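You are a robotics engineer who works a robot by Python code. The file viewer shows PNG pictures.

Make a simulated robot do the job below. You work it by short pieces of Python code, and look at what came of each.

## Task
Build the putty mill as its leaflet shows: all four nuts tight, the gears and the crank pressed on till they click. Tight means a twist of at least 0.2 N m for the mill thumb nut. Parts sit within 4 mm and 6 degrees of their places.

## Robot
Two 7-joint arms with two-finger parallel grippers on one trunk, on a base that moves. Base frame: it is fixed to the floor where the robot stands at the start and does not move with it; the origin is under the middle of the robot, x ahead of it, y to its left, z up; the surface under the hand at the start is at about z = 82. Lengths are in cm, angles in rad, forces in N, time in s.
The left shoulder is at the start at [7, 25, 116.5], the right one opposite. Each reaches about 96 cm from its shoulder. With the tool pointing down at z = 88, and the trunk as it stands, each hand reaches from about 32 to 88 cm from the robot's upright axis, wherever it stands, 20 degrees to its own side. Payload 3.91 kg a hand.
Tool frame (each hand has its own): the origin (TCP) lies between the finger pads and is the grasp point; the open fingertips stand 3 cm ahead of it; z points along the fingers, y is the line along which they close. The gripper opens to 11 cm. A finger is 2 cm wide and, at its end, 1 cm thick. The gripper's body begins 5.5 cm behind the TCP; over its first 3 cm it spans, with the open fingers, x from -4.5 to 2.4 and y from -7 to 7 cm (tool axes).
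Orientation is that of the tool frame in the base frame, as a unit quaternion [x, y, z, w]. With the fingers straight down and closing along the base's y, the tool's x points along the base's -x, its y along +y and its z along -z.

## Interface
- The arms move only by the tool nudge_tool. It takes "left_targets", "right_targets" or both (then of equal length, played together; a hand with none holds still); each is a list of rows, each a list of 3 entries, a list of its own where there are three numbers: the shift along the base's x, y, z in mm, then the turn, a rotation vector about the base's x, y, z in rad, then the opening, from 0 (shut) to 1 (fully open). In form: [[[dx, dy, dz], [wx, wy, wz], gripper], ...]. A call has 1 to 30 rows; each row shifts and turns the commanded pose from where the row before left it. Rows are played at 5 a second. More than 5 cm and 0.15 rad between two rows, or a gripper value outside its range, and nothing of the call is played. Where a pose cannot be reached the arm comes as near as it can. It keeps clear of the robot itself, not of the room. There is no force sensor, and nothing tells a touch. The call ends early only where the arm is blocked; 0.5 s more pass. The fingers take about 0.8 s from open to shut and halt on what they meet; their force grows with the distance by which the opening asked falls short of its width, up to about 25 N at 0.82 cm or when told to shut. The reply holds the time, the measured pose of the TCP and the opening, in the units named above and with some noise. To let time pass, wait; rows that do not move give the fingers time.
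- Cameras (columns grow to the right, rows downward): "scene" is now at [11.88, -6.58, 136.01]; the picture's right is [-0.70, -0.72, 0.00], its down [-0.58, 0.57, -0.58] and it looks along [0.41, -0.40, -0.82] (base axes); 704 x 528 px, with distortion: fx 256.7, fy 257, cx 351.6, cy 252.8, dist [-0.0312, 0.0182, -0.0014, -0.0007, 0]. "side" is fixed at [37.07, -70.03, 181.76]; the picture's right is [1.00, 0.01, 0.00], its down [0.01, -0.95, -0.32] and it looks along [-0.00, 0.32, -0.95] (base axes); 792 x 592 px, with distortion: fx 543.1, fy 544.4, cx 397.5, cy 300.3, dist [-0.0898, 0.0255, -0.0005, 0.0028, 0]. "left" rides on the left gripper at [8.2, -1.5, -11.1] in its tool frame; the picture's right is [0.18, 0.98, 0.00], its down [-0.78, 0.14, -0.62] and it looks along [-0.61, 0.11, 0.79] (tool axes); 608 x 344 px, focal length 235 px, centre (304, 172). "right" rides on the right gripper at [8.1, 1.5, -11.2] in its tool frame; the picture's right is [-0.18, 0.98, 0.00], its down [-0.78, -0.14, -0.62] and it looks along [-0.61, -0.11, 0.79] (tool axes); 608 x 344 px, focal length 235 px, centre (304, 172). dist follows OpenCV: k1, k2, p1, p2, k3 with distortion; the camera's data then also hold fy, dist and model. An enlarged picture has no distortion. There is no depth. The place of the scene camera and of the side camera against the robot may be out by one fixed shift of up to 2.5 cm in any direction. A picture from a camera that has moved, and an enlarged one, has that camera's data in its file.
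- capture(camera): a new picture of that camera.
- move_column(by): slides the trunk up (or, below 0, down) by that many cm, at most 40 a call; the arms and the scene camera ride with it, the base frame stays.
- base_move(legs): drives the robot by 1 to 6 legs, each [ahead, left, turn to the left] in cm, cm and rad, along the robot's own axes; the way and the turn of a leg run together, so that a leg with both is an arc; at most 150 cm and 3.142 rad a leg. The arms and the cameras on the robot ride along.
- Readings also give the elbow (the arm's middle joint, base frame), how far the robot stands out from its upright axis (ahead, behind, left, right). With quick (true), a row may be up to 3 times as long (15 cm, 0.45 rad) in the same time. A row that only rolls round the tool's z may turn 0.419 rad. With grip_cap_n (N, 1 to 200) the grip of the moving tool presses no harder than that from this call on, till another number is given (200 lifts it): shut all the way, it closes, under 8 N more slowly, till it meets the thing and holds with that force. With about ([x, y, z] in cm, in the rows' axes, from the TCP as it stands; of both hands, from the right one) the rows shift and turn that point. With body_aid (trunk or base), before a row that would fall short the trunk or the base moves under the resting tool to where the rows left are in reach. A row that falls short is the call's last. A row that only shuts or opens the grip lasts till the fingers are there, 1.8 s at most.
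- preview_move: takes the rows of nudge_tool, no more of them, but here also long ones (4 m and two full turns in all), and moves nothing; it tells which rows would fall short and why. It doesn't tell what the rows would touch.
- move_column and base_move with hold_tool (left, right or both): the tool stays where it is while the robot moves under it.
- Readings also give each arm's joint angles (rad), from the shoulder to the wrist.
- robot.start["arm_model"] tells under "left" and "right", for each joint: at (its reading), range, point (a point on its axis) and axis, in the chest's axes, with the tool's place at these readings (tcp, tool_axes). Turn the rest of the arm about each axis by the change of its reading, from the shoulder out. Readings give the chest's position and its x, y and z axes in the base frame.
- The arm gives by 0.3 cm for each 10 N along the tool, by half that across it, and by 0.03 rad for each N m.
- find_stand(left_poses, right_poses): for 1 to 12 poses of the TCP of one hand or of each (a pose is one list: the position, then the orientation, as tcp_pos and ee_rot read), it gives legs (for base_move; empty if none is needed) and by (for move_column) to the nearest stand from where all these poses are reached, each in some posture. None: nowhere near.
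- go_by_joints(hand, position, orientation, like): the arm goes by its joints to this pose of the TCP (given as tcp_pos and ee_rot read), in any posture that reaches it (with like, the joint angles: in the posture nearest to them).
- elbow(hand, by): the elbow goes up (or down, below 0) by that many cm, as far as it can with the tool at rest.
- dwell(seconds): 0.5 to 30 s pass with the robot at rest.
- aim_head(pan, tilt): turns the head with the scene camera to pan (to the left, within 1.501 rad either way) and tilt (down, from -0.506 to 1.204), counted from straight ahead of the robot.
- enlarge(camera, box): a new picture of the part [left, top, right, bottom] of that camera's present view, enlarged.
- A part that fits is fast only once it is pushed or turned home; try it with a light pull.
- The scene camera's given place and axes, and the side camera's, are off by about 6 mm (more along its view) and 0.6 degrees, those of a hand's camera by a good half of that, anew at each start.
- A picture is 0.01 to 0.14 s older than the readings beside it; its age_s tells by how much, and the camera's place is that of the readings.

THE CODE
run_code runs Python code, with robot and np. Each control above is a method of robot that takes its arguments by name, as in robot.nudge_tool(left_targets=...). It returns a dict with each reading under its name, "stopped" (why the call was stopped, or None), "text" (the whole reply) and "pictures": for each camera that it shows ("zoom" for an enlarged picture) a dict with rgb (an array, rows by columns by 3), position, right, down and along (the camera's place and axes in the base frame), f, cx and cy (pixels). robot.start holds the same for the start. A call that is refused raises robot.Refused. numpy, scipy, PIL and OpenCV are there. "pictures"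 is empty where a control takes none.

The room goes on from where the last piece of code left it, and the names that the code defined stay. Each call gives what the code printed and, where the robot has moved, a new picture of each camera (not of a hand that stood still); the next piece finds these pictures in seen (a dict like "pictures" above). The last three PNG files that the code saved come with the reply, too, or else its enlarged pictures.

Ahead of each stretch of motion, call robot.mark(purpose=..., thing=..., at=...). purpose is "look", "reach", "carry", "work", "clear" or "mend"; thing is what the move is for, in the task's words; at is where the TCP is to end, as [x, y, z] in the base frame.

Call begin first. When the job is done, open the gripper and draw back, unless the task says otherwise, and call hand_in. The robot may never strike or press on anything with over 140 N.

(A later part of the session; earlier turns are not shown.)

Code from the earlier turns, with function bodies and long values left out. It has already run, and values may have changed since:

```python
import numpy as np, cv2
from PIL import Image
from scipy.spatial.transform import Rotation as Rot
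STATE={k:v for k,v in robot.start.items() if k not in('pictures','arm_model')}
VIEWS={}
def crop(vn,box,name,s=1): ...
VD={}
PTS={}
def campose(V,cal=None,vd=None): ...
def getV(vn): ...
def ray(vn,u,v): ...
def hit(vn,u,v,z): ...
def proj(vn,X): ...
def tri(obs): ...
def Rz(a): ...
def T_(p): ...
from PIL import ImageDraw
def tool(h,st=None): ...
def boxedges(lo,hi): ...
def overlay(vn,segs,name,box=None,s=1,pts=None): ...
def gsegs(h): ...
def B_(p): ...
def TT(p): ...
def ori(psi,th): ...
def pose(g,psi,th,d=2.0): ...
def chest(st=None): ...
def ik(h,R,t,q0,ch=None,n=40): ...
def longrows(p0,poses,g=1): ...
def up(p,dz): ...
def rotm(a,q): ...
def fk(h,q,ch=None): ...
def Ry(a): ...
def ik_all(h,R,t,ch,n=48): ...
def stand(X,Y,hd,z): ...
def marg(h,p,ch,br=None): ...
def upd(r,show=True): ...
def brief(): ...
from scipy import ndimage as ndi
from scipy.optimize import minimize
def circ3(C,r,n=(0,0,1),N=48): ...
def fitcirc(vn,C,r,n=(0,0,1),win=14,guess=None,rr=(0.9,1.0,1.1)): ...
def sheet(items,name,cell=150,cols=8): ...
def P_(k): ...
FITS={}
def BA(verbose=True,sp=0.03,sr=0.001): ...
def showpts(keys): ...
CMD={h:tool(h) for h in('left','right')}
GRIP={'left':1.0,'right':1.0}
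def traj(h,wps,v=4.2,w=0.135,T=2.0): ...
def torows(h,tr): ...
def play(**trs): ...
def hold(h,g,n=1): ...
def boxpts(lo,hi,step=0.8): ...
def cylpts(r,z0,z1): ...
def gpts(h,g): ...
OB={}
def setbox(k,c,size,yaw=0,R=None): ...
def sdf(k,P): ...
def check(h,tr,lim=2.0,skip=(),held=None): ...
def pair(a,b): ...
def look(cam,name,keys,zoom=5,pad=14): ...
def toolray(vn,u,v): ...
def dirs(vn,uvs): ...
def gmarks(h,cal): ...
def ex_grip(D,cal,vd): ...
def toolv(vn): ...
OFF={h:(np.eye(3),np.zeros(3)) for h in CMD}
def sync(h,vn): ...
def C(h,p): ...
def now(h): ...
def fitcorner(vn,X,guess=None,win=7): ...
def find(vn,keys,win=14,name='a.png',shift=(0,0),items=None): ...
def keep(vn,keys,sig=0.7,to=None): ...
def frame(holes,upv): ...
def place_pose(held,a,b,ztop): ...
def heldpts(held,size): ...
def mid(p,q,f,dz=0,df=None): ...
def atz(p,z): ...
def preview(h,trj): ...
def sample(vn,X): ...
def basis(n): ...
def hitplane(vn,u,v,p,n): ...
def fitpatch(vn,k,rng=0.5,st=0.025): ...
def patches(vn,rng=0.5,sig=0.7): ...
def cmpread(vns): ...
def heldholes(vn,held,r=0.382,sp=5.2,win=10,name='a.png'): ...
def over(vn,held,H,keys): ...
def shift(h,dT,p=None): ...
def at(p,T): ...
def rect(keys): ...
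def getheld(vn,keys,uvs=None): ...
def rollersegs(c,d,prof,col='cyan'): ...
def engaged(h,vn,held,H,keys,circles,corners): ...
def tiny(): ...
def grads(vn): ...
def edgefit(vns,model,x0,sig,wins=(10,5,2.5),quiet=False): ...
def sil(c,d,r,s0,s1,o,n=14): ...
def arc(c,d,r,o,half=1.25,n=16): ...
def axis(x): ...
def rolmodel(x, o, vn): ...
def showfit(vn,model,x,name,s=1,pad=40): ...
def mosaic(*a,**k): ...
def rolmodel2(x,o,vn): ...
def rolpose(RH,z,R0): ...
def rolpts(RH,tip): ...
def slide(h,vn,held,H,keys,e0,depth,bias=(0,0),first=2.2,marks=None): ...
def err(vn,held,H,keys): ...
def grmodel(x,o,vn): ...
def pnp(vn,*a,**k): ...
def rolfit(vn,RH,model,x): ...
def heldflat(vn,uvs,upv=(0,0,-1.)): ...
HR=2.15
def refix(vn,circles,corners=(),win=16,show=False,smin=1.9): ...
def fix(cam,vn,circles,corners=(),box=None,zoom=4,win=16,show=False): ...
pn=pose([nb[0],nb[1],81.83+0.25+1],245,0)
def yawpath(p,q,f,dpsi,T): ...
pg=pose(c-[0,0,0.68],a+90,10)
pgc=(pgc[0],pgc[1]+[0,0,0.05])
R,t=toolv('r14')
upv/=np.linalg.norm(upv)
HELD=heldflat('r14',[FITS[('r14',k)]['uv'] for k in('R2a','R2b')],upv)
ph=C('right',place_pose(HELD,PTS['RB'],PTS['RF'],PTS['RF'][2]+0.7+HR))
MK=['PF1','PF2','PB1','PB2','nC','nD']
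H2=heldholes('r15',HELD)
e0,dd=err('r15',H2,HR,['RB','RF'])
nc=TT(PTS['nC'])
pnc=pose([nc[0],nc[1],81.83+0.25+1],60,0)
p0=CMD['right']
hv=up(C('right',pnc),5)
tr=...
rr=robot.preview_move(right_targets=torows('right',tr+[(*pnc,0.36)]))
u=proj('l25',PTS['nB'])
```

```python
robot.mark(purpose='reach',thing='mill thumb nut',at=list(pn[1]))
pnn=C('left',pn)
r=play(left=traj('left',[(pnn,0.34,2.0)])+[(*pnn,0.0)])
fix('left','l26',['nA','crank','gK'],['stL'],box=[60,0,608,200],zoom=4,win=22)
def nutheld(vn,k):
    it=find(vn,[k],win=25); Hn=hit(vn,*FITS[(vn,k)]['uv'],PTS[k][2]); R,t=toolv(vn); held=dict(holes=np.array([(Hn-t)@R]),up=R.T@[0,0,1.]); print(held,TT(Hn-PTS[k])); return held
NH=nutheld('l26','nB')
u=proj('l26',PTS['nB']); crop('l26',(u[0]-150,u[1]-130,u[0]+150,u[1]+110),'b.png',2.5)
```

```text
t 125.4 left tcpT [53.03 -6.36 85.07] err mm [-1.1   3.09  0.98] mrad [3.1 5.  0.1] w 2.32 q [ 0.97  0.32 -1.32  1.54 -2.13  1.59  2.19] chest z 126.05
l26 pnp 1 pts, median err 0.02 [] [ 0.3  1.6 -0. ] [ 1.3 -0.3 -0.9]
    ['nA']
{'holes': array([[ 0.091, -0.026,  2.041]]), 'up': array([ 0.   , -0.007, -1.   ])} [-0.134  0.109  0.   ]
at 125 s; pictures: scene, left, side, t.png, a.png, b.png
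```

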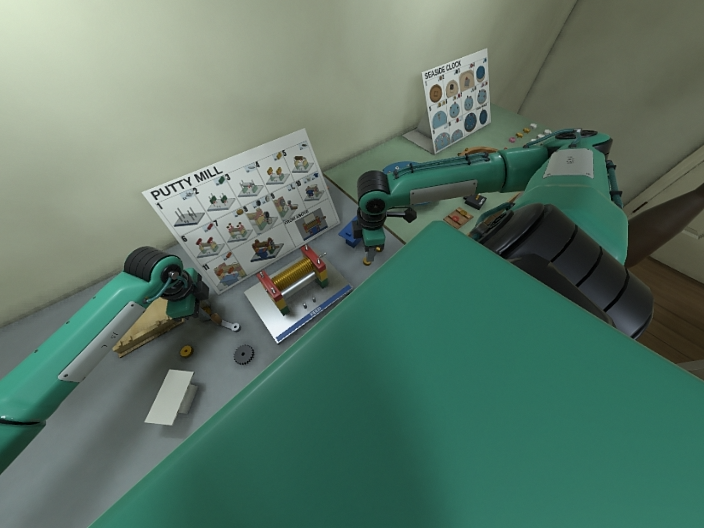

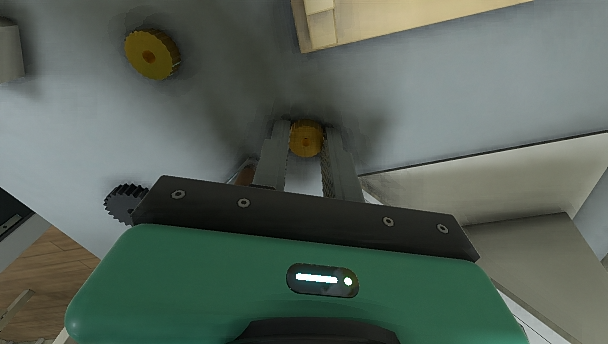

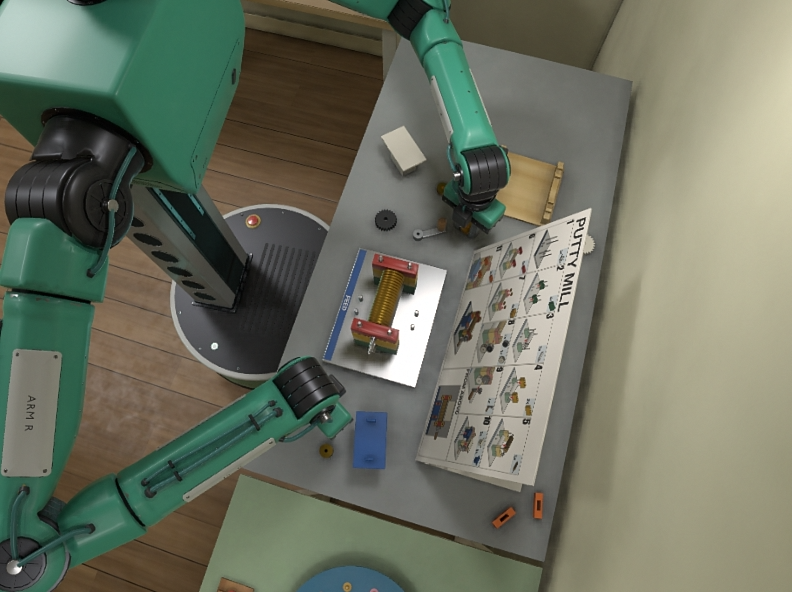

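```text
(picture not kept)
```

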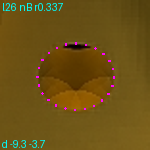

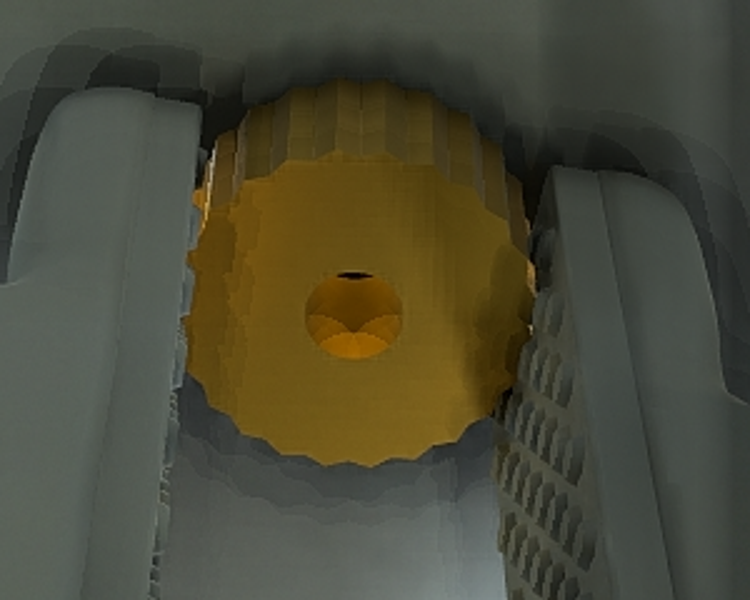

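```python
HN=1.08; NH['up']=np.array([0,0,-1.]); OB.pop('nB')
def nutpose(held,k,ztop,psi):
    R=ori(psi,0); return R,np.r_[PTS[k][:2],ztop]-R@held['holes'][0]
OFF['left']=(Rot.from_rotvec(B_([-0.001,-0.001,0])).as_matrix(),B_([0.19,-0.08,-0.1]))
ph=C('left',nutpose(NH,'LB',95.31+0.5+HN,250)); p0=CMD['left']
tr=traj('left',[(shift('left',[-0.5,0.3,6]),0,2.8),(at(ph,(48,-13,100.5)),),(at(ph,TT(ph[1])+[0.2,1,2.2]),),(ph,0,1.8)])
check('left',tr,lim=2.5)
robot.mark(purpose='carry',thing='mill thumb nut',at=list(up(ph,-1)[1]))
r=play(left=tr)
fix('left','l27',MK+['crank','gK','LF','RF','RB','LB'],['Sb','Sd'],box=[60,0,608,230],zoom=4,win=18,show=True)
N2=heldholes('l27',NH,r=0.335); over('l27',N2,HN,['LB'])
```

```text
left 11 rows; near: {('body', 'leaf'): (1.87, 0), ('fing', 'table'): (0.85, 0), ('fing', 'knob'): (2.41, 1), ('fing', 'LB'): (0.49, 10), ('fing', 'rolG'): (2.42, 10), ('fing', 'R1'): (2.23, 10)} | joint margin 0.14 (6, 7) end q [ 1.11  0.   -1.3   1.64 -2.03  1.84  2.64]
t 128.0 left tcpT [ 45.07 -22.56  99.11] err mm [-2.44  1.35  2.79] mrad [-0.4  2.5 -1.3] w 2.32 q [ 1.18  0.03 -1.37  1.66 -1.95  1.78  2.68] chest z 125.93
l27 pnp 12 pts, median err 0.21 [] [ 0.8  0.8 -0.9] [ 1.  -1.6 -1.4]
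    ['L04', 'L05', 'L08', 'L09', 'L10', 'L12', 'L13', 'L14', 'L16', 'PF2', 'LF', 'Sd']
slip mm (tool) [[-0.01, 0.0, -0.0]] spacing 0.0
LB bottom hole - stud top mm [-0.61  1.38  4.79]
tilt mrad [2.3 0.9]
at 128 s; pictures: scene, left, side, t.png, b.png, a.png
```

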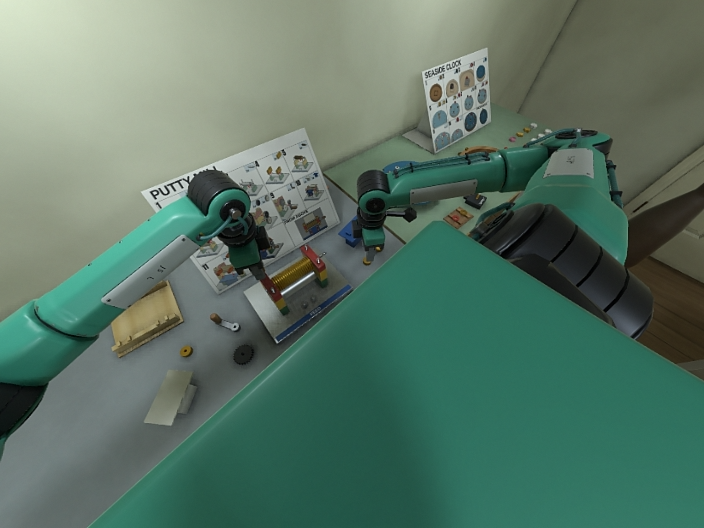

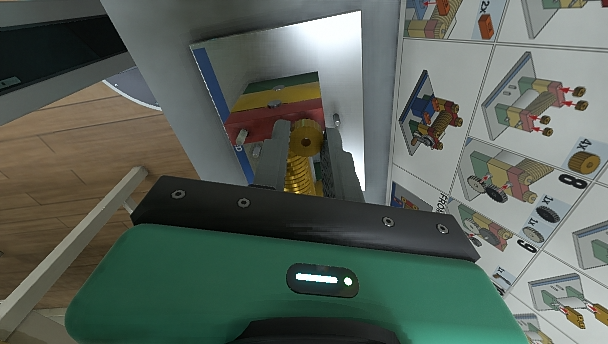

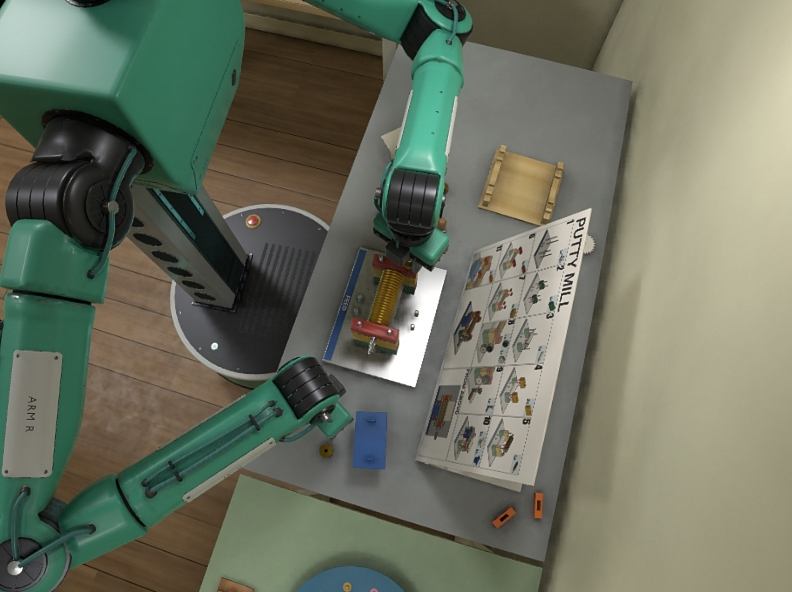

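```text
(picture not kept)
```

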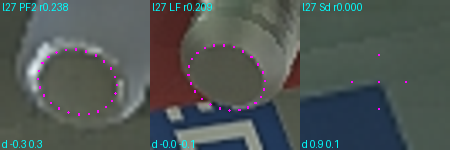

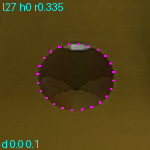

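```python
e0,_=err('l27',N2,HN,['LB']); sync('left','l27')
r=play(left=traj('left',[(shift('left',[-e0[0],-e0[1],-0.2]),0,0.4),(shift('left',[-e0[0],-e0[1],-0.9]),0,0.35)],T=1.5))
def nutstate(h,vn,k,held,extra=(),zoom=3,show=False):
    fix(h,vn,MK+['crank','gK']+list(extra),['Sb','Sd'],box=[0,0,608,230],zoom=zoom,win=16)
    V=mosaic(h,[270,110,345,170],6,'nz'); VD['nz']=VD.get(vn,np.zeros(6))
    R,t=toolv(vn); Hw=held['holes'][0]@R.T+t; F=fitcirc('nz',Hw,0.335,win=25)
    o,d=ray('nz',*F['uv']); s=((PTS[k]-o)[:2]@d[:2])/(d[:2]@d[:2]); Q=o+d*s
    print('hand-held top z %.3f xy %s | on-axis top z %.3f (bottom %.2f mm under tip) side miss %.2f mm r %.3f'%(Hw[2],np.round(TT(Hw-PTS[k])[:2]*10,2),Q[2],(PTS[k][2]-Q[2]+HN)*10,np.linalg.norm((Q-PTS[k])[:2])*10,F['r']),'px',np.round(F['d'],1)); sync(h,vn)
    if show: overlay('nz',[(circ3(Q,0.335),'magenta')],'a.png')
    return Q
Q=nutstate('left','l28','LB',N2,['LF'],show=True)
```

```text
offset cmd-true mm [ 2.44 -2.22 -0.83] mrad [-0.1 -3.3  2.8]
t 129.0 left tcpT [ 45.17 -22.81  98.1 ] err mm [-1.99  0.32  1.69] mrad [ 1.1  3.8 -1.3] w 2.22 q [ 1.17  0.02 -1.38  1.65 -1.96  1.77  2.68] chest z 125.93
l28 pnp 13 pts, median err 0.24 [] [ 0.7  0.1 -0.3] [ 1.6 -1.6 -0.4]
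    ['L04', 'L05', 'L08', 'L09', 'L10', 'L12', 'L13', 'L14', 'L16', 'PF2', 'PB1', 'LF', 'Sd']
hand-held top z 96.000 xy [ 0.47 -0.17] | on-axis top z 96.039 (bottom 3.56 mm under tip) side miss 0.59 mm r 0.331 px [0.9 1.1]
offset cmd-true mm [ 1.96 -2.01 -1.1 ] mrad [-1.5 -4.9  2.1]
at 129 s; pictures: scene, left, side, t.png, a.png
```

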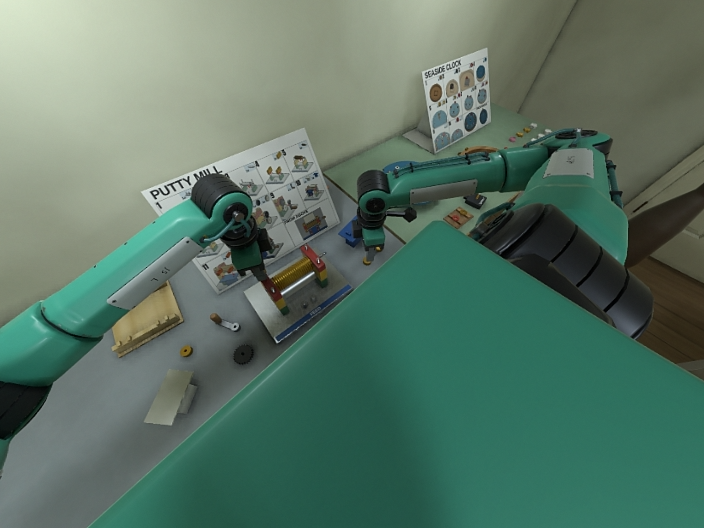

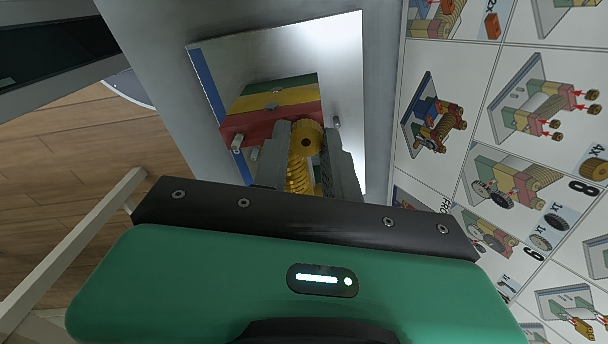

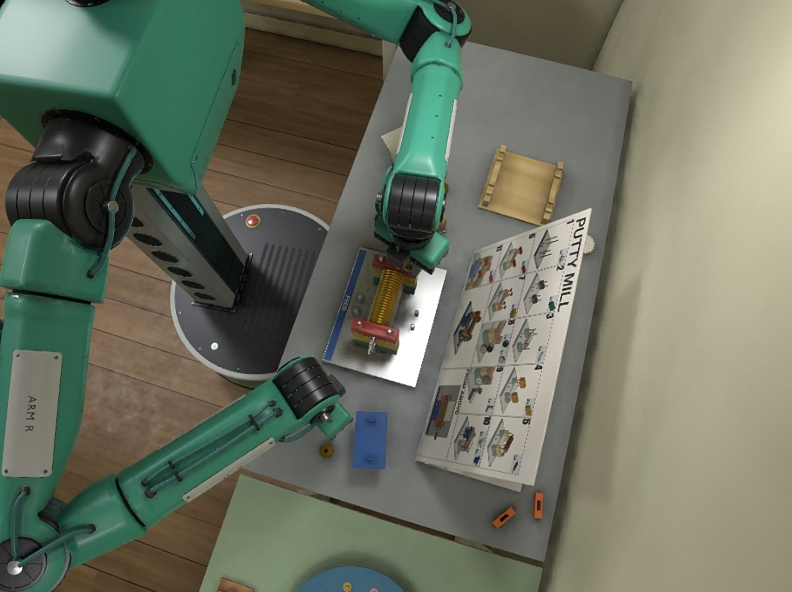

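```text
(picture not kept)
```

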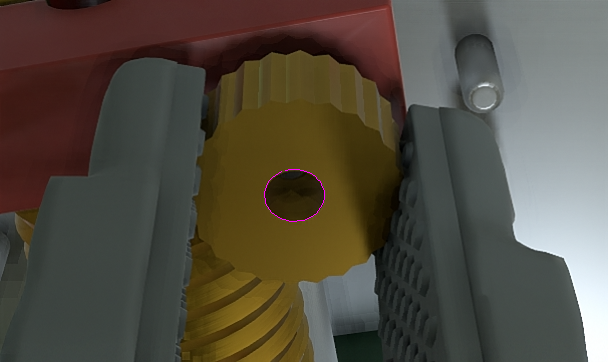

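```python
r=play(left=traj('left',[(shift('left',[-0.03,0.01,-0.4]),0,0.25)],T=1))
Q=nutstate('left','l29','LB',N2,['LF'],show=True)
```

```text
t 129.8 left tcpT [ 45.1  -22.69  97.62] err mm [-2.41  1.38  0.89] mrad [ 1.1  3.8 -1.3] w 2.22 q [ 1.17  0.03 -1.38  1.65 -1.97  1.76  2.68] chest z 125.93
l29 pnp 13 pts, median err 0.22 [] [ 1.  -0.2 -1.2] [ 1.3 -2.6  0.2]
    ['L04', 'L05', 'L08', 'L09', 'L10', 'L12', 'L13', 'L14', 'L16', 'PF2', 'PB1', 'LF', 'Sd']
hand-held top z 95.576 xy [0.44 0.03] | on-axis top z 95.581 (bottom 8.14 mm under tip) side miss 0.52 mm r 0.331 px [0.9 1. ]
offset cmd-true mm [ 1.72 -2.12 -0.86] mrad [-1.  -3.5  1.9]
at 130 s; pictures: scene, left, side, t.png, a.png
```

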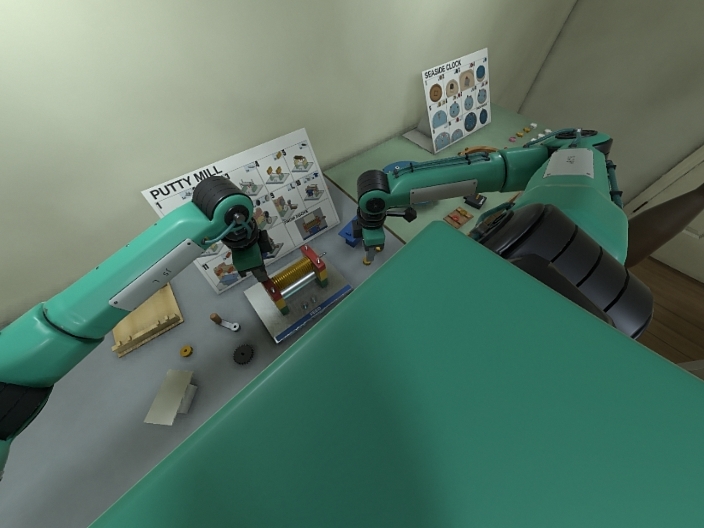

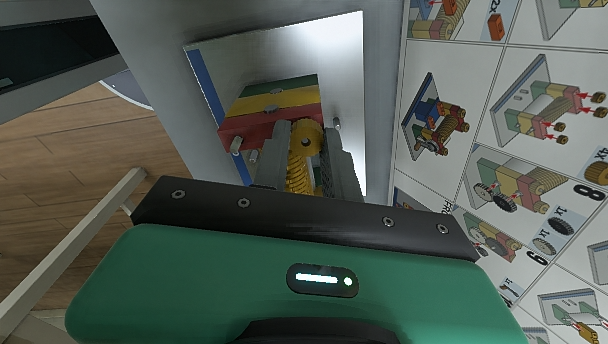

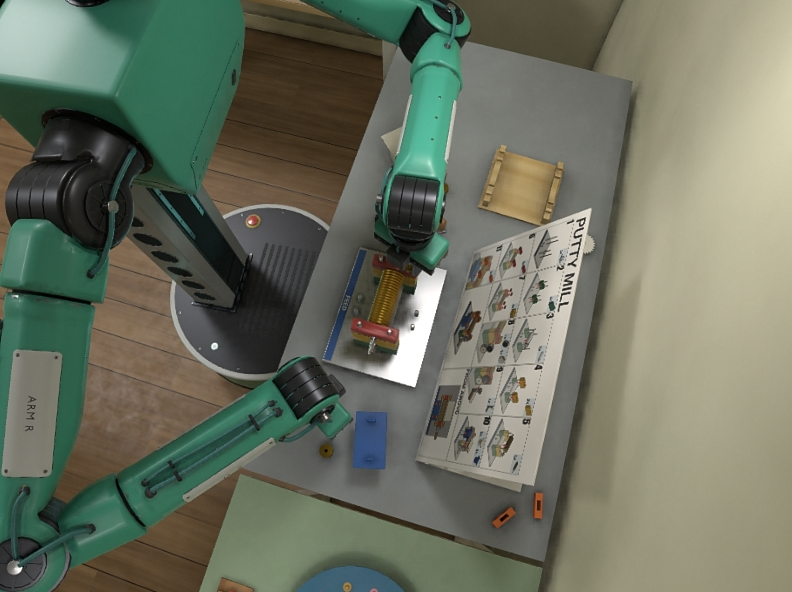

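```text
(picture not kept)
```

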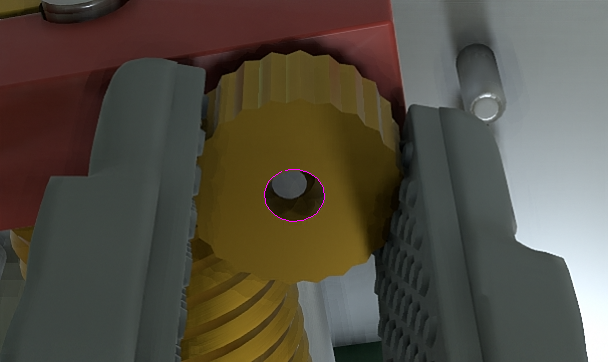

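```python
r=play(left=traj('left',[(shift('left',[-0.04,0.0,-0.5]),0,0.25)],T=1))
Q=nutstate('left','l30','LB',N2,['LF','LB'],show=True)
```

```text
t 130.6 left tcpT [ 45.05 -22.67  97.12] err mm [-2.48  1.56  0.89] mrad [-1.7  3.9 -1.3] w 2.22 q [ 1.16  0.03 -1.39  1.65 -1.97  1.76  2.67] chest z 125.79
l30 pnp 14 pts, median err 0.24 [] [ 1.8  0.4 -0.5] [ 1.9 -1.5 -1.2]
    ['L04', 'L05', 'L08', 'L09', 'L10', 'L12', 'L13', 'L14', 'L16', 'PF2', 'PB1', 'LF', 'LB', 'Sd']
hand-held top z 95.254 xy [-0.06  0.37] | on-axis top z 95.178 (bottom 12.17 mm under tip) side miss 0.02 mm r 0.335 px [ 0.9 -0.7]
offset cmd-true mm [ 1.82 -2.48 -2.64] mrad [-0.  -3.4  2.2]
at 131 s; pictures: scene, left, side, t.png, a.png
```

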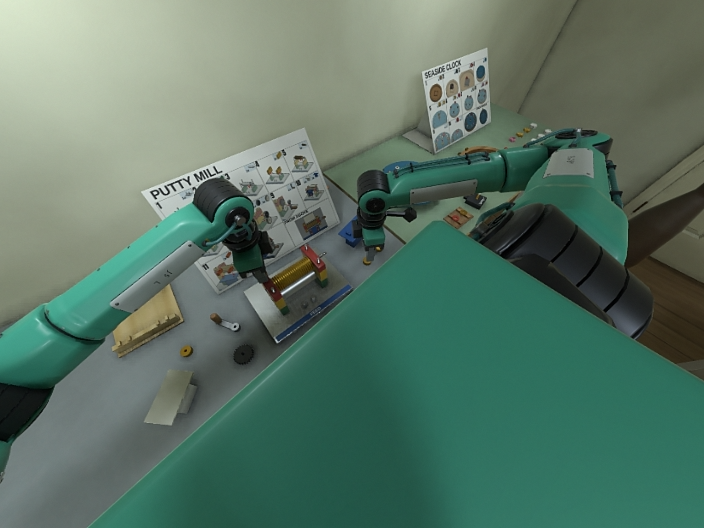

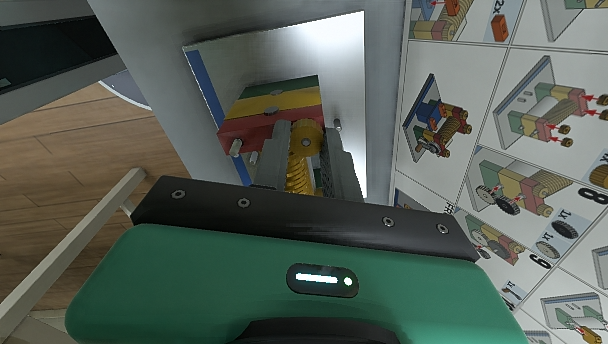

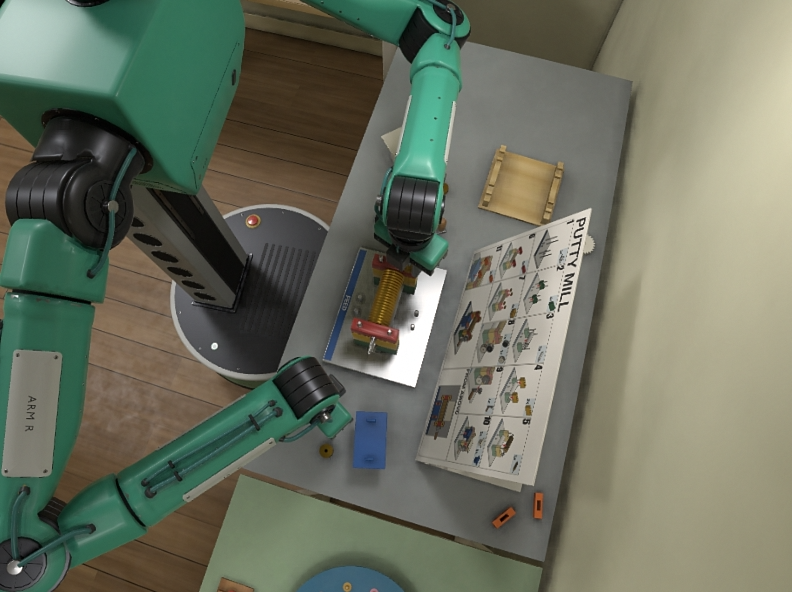

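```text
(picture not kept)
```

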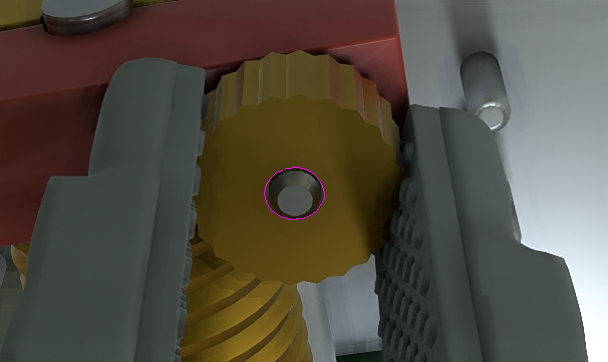

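```python
def turn(h,dpsi,dz=0,c=(0,0,0),g=None,wmax=0.40,dxy=(0,0)):
    R0,t0=CMD[h]; g=GRIP[h] if g is None else g; c=np.array(c,float); P0=t0+R0@c
    n=int(np.ceil(abs(dpsi)/wmax))+1; wv=np.ones(n); wv[0]=wv[-1]=0.5; f=np.cumsum(wv)/wv.sum(); out=[]
    for x in f:
        R=Rot.from_rotvec(-R0[:,2]*dpsi*x).as_matrix()@R0; out.append((R,P0+B_([dxy[0]*x,dxy[1]*x,dz*x])-R@c,g))
    return out
robot.mark(purpose='work',thing='mill thumb nut',at=list(CMD['left'][1]-[0,0,0.1]))
tr=turn('left',-5.4,-0.1,c=(0.09,-0.02,2.5),dxy=(0,-0.03))
check('left',tr,lim=2)
try: r=play(left=tr)
except robot.Refused as e: print('refused',e)
```

```text
left 15 rows; near: {('fing', 'LB'): (-0.18, 14), ('fing', 'rolG'): (0.53, 11), ('fing', 'R1'): (0.33, 14)} | joint margin 0.28 (6, 0) end q [ 1.47  0.02 -1.72  1.62 -1.68  1.42 -2.66]
t 134.0 left tcpT [ 45.15 -22.65  97.17] err mm [-2.26  1.88  2.38] mrad [-2.4 -1.9  3.1] w 2.22 q [ 1.48  0.03 -1.73  1.65 -1.67  1.42 -2.63] chest z 125.78
at 134 s; pictures: scene, left, side
```

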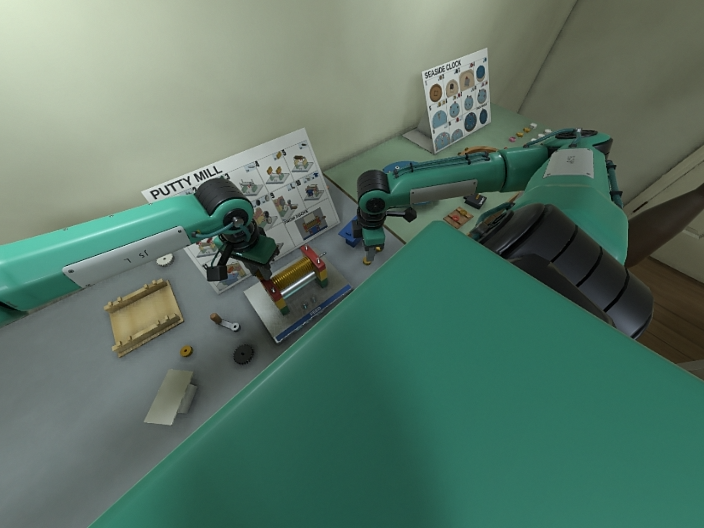

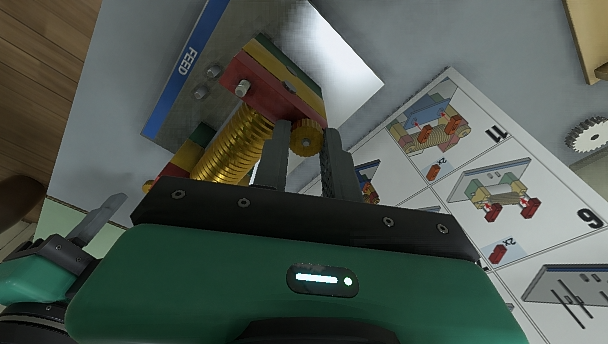

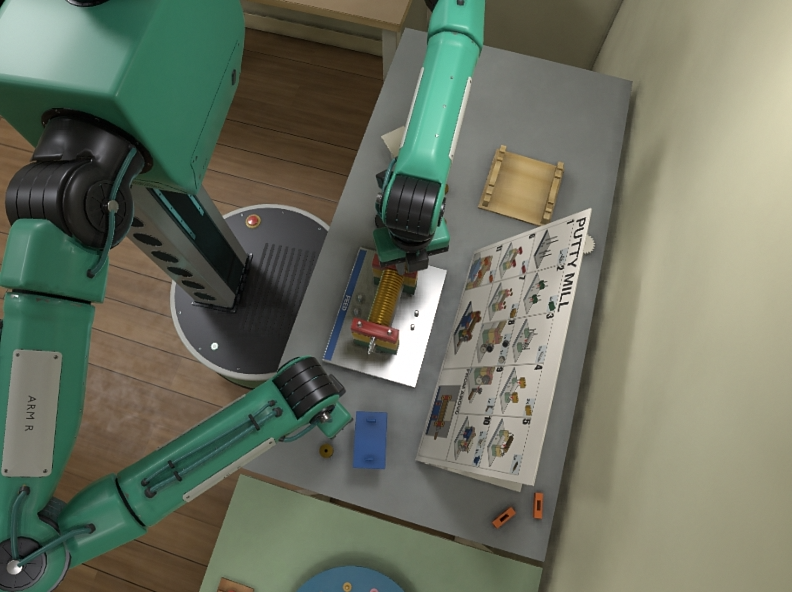

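```python
def nutgap(h,k,guess,name='a.png',vn='nz',fresh=True,box=(265,108,350,172)):
    if fresh: mosaic(h,box,6,vn); VD.pop(vn,None)
    Ft=fitcirc(vn,PTS[k],0.198,win=22,rr=(1.0,)); sh=Ft['d']
    best=None
    for dz in np.arange(guess-0.3,guess+0.31,0.05):   # outer knurl circle and hole share a centre on the stud's axis
        Cc=PTS[k]-[0,0,dz]; F=fitcirc(vn,Cc,0.333,win=1,guess=proj(vn,Cc)+sh,rr=(1.0,))
        if abs(F['r']/0.333-1)<0.06 and (best is None or F['score']>best['score']): best=F
    zs=np.arange(-0.8,1.0,0.002); U=proj(vn,PTS[k]-np.outer(zs,[0,0,1]))+sh; i=np.linalg.norm(U-best['uv'],axis=1).argmin()
    print('stud tip stands %.2f mm above the nut (miss %.1f px, scores %.1f %.1f)'%(zs[i]*10,np.linalg.norm(U[i]-best['uv']),Ft['score'],best['score']))
    V=VIEWS[vn]; im=Image.fromarray(V['rgb']); d=ImageDraw.Draw(im)
    for F in(Ft,best):
        for q in F['uv']+F['E'][::2]: d.point(tuple(q),fill='magenta')
    im.save(name); return zs[i]
nutgap('left','LB',0.2)
Q=nutstate('left','l31','LB',N2,['LF','LB'],show=False); nutgap('left','LB',0.2,fresh=False)
```

```text
stud tip stands 2.24 mm above the nut (miss 0.1 px, scores 7.4 5.4)
l31 pnp 9 pts, median err 0.23 [] [ 1.3 -1.   0.5] [2.2 0.8 1.9]
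    ['L00', 'L01', 'L02', 'L04', 'L05', 'FEED', 'PF2', 'LF', 'LB']
hand-held top z 95.160 xy [-0.27  0.32] | on-axis top z 95.079 (bottom 13.15 mm under tip) side miss 0.12 mm r 0.334 px [ 1.  -0.4]
offset cmd-true mm [ 2.08 -2.8  -2.7 ] mrad [ 0.8 -0.7 -6. ]
stud tip stands 2.28 mm above the nut (miss 0.1 px, scores 7.3 5.3)
at 134 s; pictures: t.png, a.png
```

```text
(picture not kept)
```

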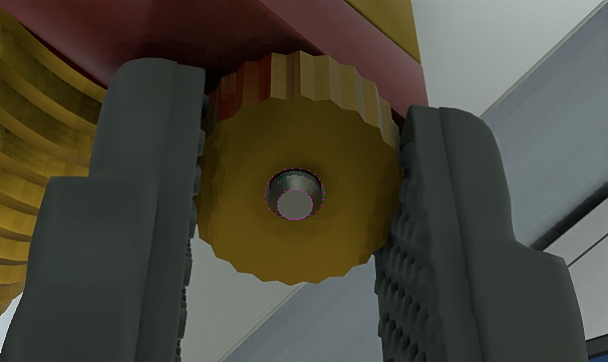

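```python
def stroke(h,k,off,tipz,back,fwd,lift=0.0,wf=0.40):
    """open, wind back onto the stud's axis with the fingertips at tipz, close, turn clockwise"""
    tg=np.r_[PTS[k][:2],tipz+3]+B_(off); d=TT(tg-CMD[h][1])
    a=[(CMD[h][0],CMD[h][1],0.31)]+turn(h,back,d[2],g=0.31,dxy=d[:2]); a+=[(a[-1][0],a[-1][1],0.0)]
    r=robot.nudge_tool(**{h+'_targets':torows(h,a)}); upd(r,False); CMD[h]=a[-1][:2]; GRIP[h]=0.0
    print('  regrip: w',STATE[h+'_gripper_width'],'j7',STATE[h+'_joint angles'][6],'err',np.round(TT(tool(h)[1]-CMD[h][1])*10,1))
    if r.get('stopped'): print(r['text']); return False
    r=play(**{h:turn(h,-fwd,-fwd/(2*np.pi)*0.1,wmax=wf)})
    return not r.get('stopped')
offL=(0.2,-0.22,-0.09); gap=0.228
ok=stroke('left','LB',offL,95.31-gap-HN+0.28,5.55,5.6)
gap=nutgap('left','LB',gap+0.09)
if ok:
    ok=stroke('left','LB',offL,95.31-gap-HN+0.28,5.6,5.6)
    gap=nutgap('left','LB',gap+0.09)
```

```text
regrip: w 2.25 j7 2.833 err [-2.7  1.6  0.3]
t 141.7 left tcpT [ 45.15 -22.64  97.25] err mm [-1.8   1.09  1.47] mrad [ 1.   1.  -1.3] w 2.24 q [ 1.49  0.03 -1.74  1.64 -1.67  1.41 -2.69] chest z 126.18
stud tip stands 2.08 mm above the nut (miss 0.3 px, scores 6.7 4.7)
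  regrip: w 2.32 j7 2.831 err [-1.8  0.8  1.2]
t 149.4 left tcpT [ 45.25 -22.67  97.24] err mm [-0.78  0.75  1.17] mrad [-1.4 -4.5 -6.9] w 2.25 q [ 1.49  0.03 -1.74  1.65 -1.67  1.4  -2.69] chest z 126.01
stud tip stands 2.10 mm above the nut (miss 0.4 px, scores 6.3 4.3)
at 149 s; pictures: scene, left, side, t.png, a.png
```

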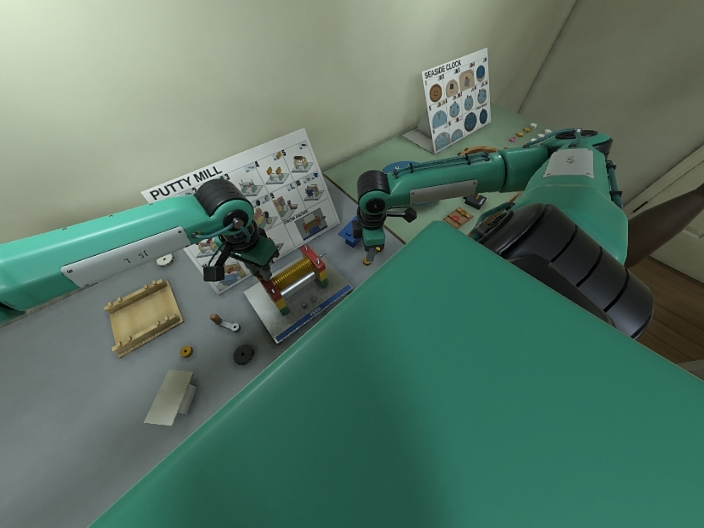

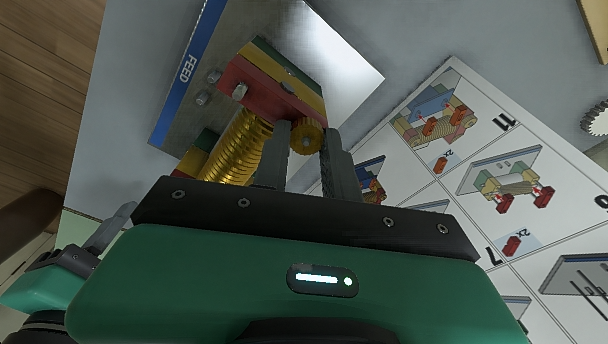

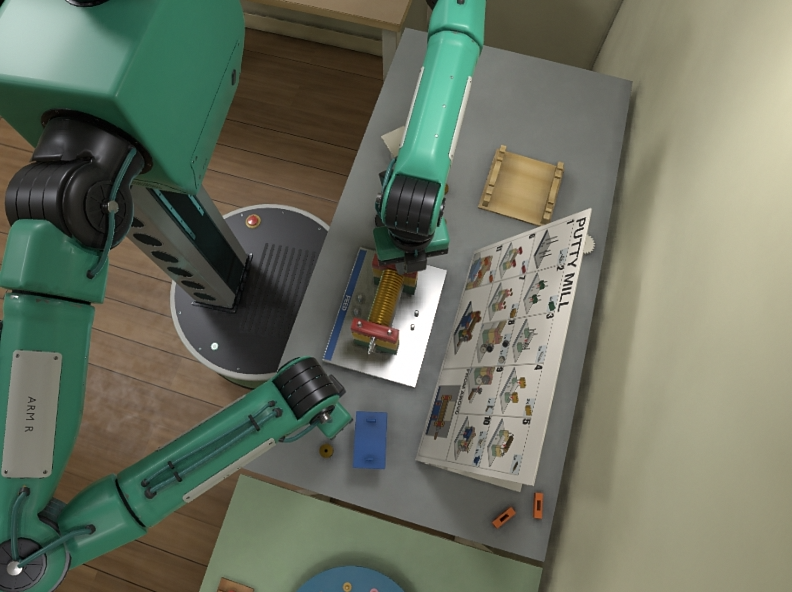

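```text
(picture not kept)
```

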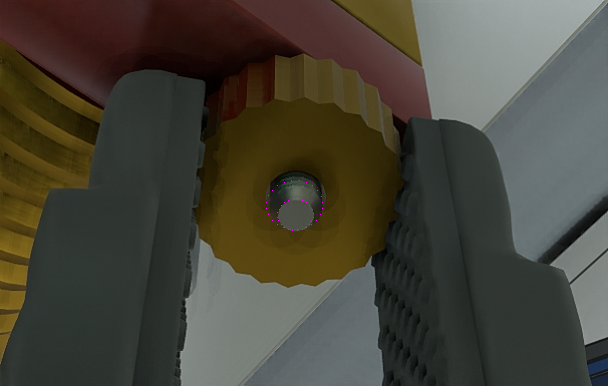

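```python
def knurl(Cc,ph,rt=1.2,rv=1.125,N=24,sub=3):
    k=np.arange(2*N+1); a=ph+k*np.pi/N; r=np.where(k%2==0,rt,rv); Vx=np.c_[r*np.cos(a),r*np.sin(a),0*a]
    f=(np.arange(sub)+1)/(sub+1); P=(Vx[:-1,None]*(1-f[None,:,None])+Vx[1:,None]*f[None,:,None]).reshape(-1,3); D=np.repeat(Vx[1:]-Vx[:-1],sub,0)
    return Cc+P,D
def kscore(vn,G,Cc,ph,sh,xdir,**kw):
    P,D=knurl(Cc,ph,**kw); u=(P-Cc)@xdir/np.linalg.norm(P-Cc,axis=1); m=np.abs(u)>0.5; P,D=P[m],D[m]
    U=proj(vn,P)+sh; Tn=proj(vn,P+D*0.05)+sh-U; N=np.c_[Tn[:,1],-Tn[:,0]]/np.linalg.norm(Tn,axis=1)[:,None]
    g=sum((ndi.map_coordinates(gx,[U[:,1],U[:,0]],order=1)*N[:,0]+ndi.map_coordinates(gy,[U[:,1],U[:,0]],order=1)*N[:,1])**2 for gx,gy in G)
    return (g**0.3).mean()
KN=dict(rt=1.2,rv=1.125)
def nutgap(h,k,guess,name='a.png',vn='nz',fresh=True,free=False,rng=0.2):
    if fresh: mosaic(h,(270,115,345,165),6,vn); VD.pop(vn,None)
    Ft=fitcirc(vn,PTS[k],0.198,win=22,rr=(1.0,)); sh=Ft['d']; I=VIEWS[vn]['rgb'].astype(float)
    G=[(ndi.gaussian_filter(I[...,i],0.9,order=(0,1)),ndi.gaussian_filter(I[...,i],0.9,order=(1,0))) for i in range(3)]
    R,t=toolv(vn); xd=R[:,0]; yd=R[:,1]
    def sc(x): return kscore(vn,G,PTS[k]-[0,0,x[0]]+yd*x[2],x[1],sh,xd,**(dict(rt=x[3],rv=x[4]) if free else KN))
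    x0=max(([dz,ph,0,*KN.values()] for dz in np.arange(guess-rng,guess+rng,0.015) for ph in np.arange(0,np.pi/12,np.pi/96)),key=sc); x0=np.array(x0[:5 if free else 3])
    o=minimize(lambda x:-sc(x),x0,method='Nelder-Mead',options=dict(initial_simplex=np.vstack([x0,x0+np.diag([.01,.02,.01,.01,.01][:len(x0)])]),xatol=1e-4,fatol=1e-4)); x=o.x
    rel=np.rad2deg(x[1]-np.arctan2(xd[1],xd[0]))%15
    print('tip %.2f mm above nut; knurl phase world %.1f, in hand %.1f deg; side %.2f mm; scores %.1f %.1f'%(x[0]*10,np.rad2deg(x[1])%15,rel,x[2]*10,Ft['score'],-o.fun),x[3:])
    if name:
        im=Image.fromarray(VIEWS[vn]['rgb']); d=ImageDraw.Draw(im); P,_=knurl(PTS[k]-[0,0,x[0]]+yd*x[2],x[1],**(dict(rt=x[3],rv=x[4]) if free else KN))
        for q in list(proj(vn,P)+sh)+list(Ft['uv']+Ft['E'][::2]): d.point(tuple(q),fill='magenta')
        im.save(name)
    return x[0],rel,x
g_,rel,x=nutgap('left','LB',0.4,free=True)
```

```text
tip 4.05 mm above nut; knurl phase world 3.9, in hand 6.6 deg; side 0.02 mm; scores 6.6 7.7 [1.247 1.188]
at 149 s; pictures: t.png, a.png
```

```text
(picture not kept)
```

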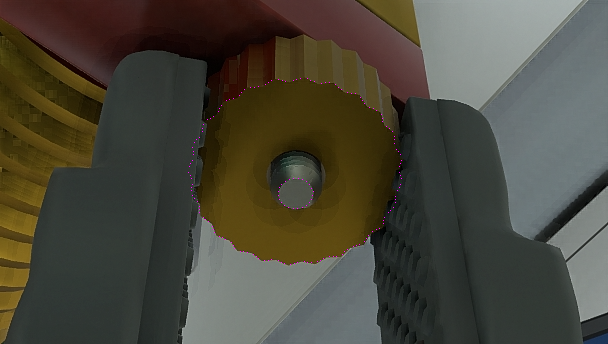

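```python
KN.update(rt=1.247,rv=1.188); gap=g_
def tipz(gap): return max(95.31-gap-HN+0.25,93.95)
for i in range(2):
    ok=stroke('left','LB',offL,tipz(gap),5.6,5.6)
    gap,rel,x=nutgap('left','LB',gap+0.09)
    if not ok: break
```

```text
regrip: w 2.32 j7 2.831 err [-3.5  1.6  1.7]
t 157.4 left tcpT [ 45.09 -22.58  96.95] err mm [-2.37  1.67  0.54] mrad [ 2.6  4.7 -5.4] w 2.25 q [ 1.49  0.03 -1.74  1.64 -1.66  1.4  -2.7 ] chest z 126.01
tip 5.01 mm above nut; knurl phase world 3.9, in hand 6.7 deg; side 0.05 mm; scores 6.5 7.4 []
  regrip: w 2.31 j7 2.838 err [-3.3  1.  -1.1]
t 165.3 left tcpT [ 45.02 -22.66  96.77] err mm [-3.08  0.85 -0.3 ] mrad [-2.7  2.6  3.1] w 2.28 q [ 1.49  0.03 -1.74  1.64 -1.66  1.4  -2.68] chest z 125.9
tip 5.60 mm above nut; knurl phase world 9.1, in hand 11.2 deg; side 0.03 mm; scores 6.3 7.2 []
at 165 s; pictures: scene, left, side, t.png, a.png
```

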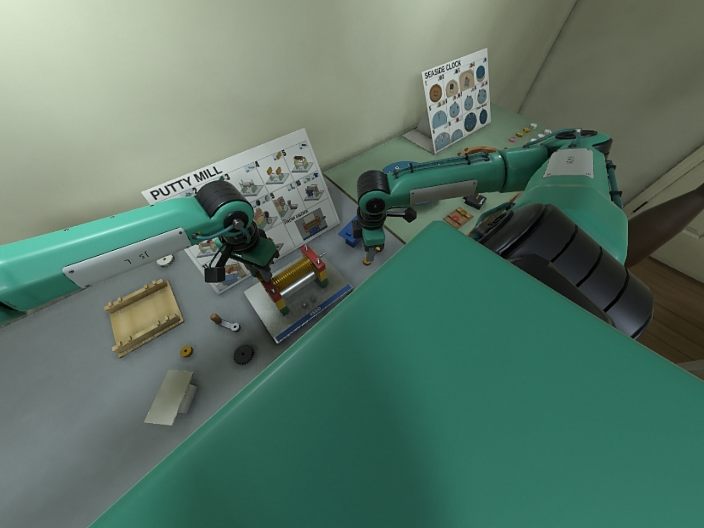

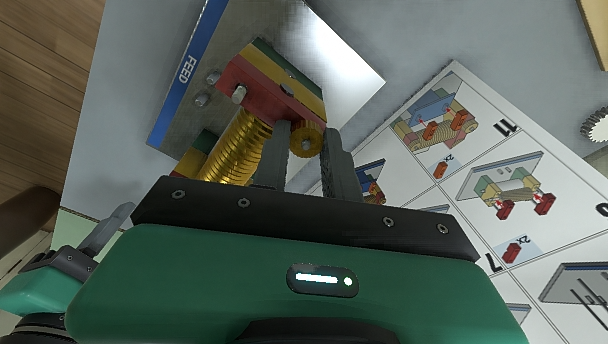

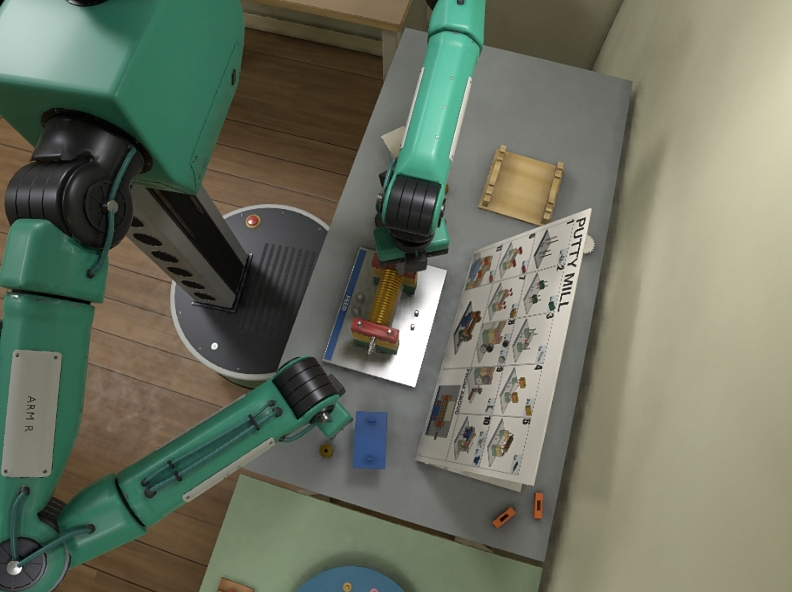

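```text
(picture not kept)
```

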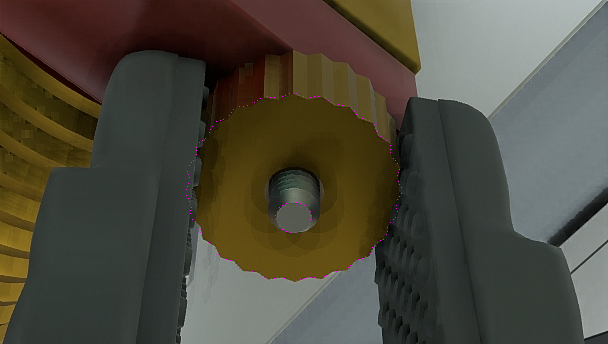

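```python
def yawerr(h,vn,marks):
    fix(h,vn,marks,['Sb','Sd'],box=[0,0,608,230],zoom=3,win=16); R,t=toolv(vn); e=TT(Rot.from_matrix(R@CMD[h][0].T).as_rotvec())*1000; print('true-cmd mrad',np.round(e,1),'mm',np.round(TT(t-CMD[h][1])*10,2)); return e
e1=yawerr('left','l32',MK+['LF','LB'])
robot.mark(purpose='clear',thing='mill thumb nut',at=list(up(CMD['left'],4)[1]))
r=play(left=hold('left',0.33))
e2=yawerr('left','l33',MK+['LF','LB']); gap,rel,x=nutgap('left','LB',0.56)
```

```text
l32 pnp 10 pts, median err 0.20 [] [ 0.   0.9 -0.5] [1.5 0.3 0.5]
    ['L00', 'L01', 'L02', 'L04', 'L05', 'FEED', 'PF1', 'PF2', 'LF', 'LB']
true-cmd mrad [-0.8  2.8  4.2] mm [-1.96  2.45  0.36]
t 165.8 left tcpT [ 45.15 -22.68  96.81] err mm [-1.79  0.68  0.1 ] mrad [-0.3  8.1  1.5] w 3.69 q [ 1.49  0.03 -1.74  1.64 -1.66  1.4  -2.69] chest z 125.9
l33 pnp 10 pts, median err 0.29 [] [ 0.5 -0.6 -0.4] [1.6 0.5 0.5]
    ['L00', 'L01', 'L02', 'L04', 'L05', 'FEED', 'PF1', 'PF2', 'LF', 'LB']
true-cmd mrad [-0.5  7.   0.1] mm [-2.68  2.46  0.28]
tip 5.58 mm above nut; knurl phase world 8.9, in hand 11.2 deg; side -0.01 mm; scores 5.5 7.4 []
at 166 s; pictures: scene, left, side, t.png, a.png
```

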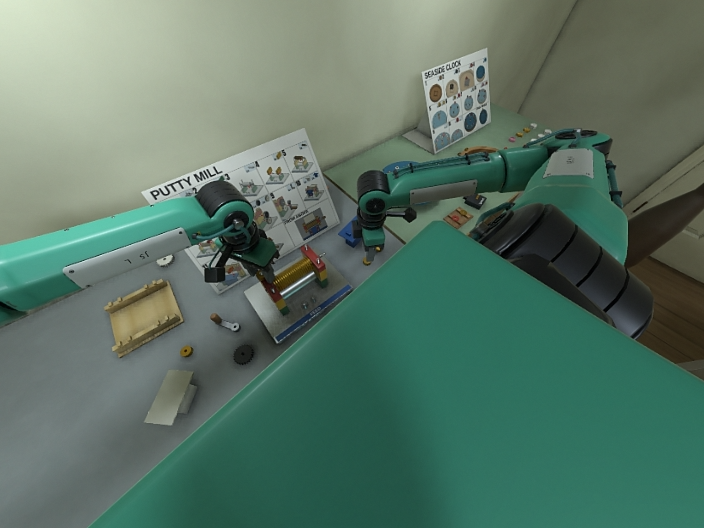

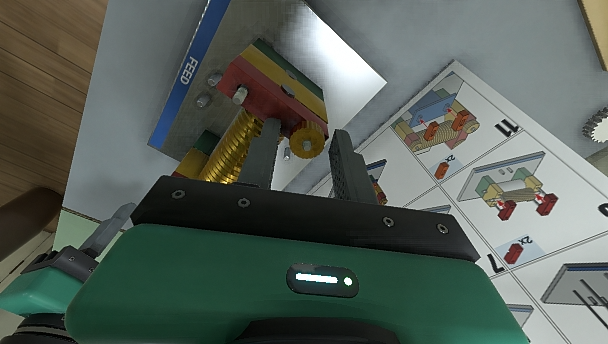

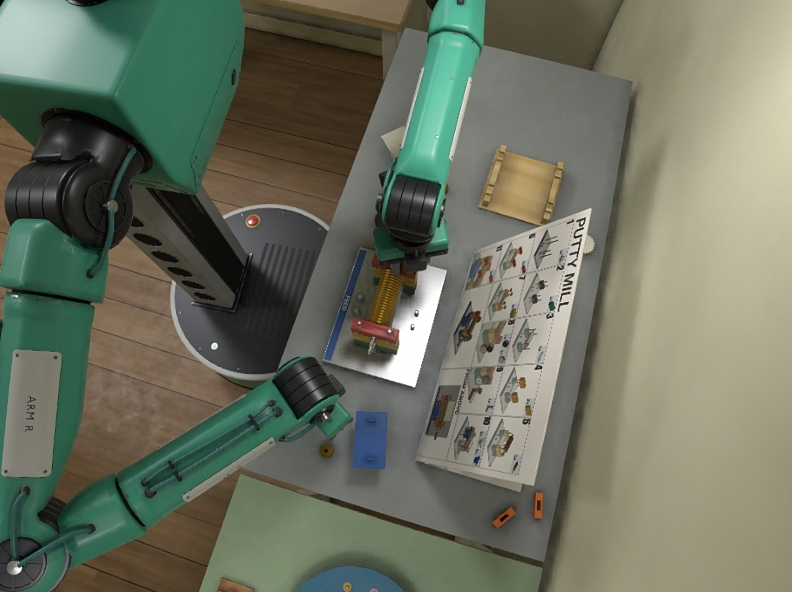

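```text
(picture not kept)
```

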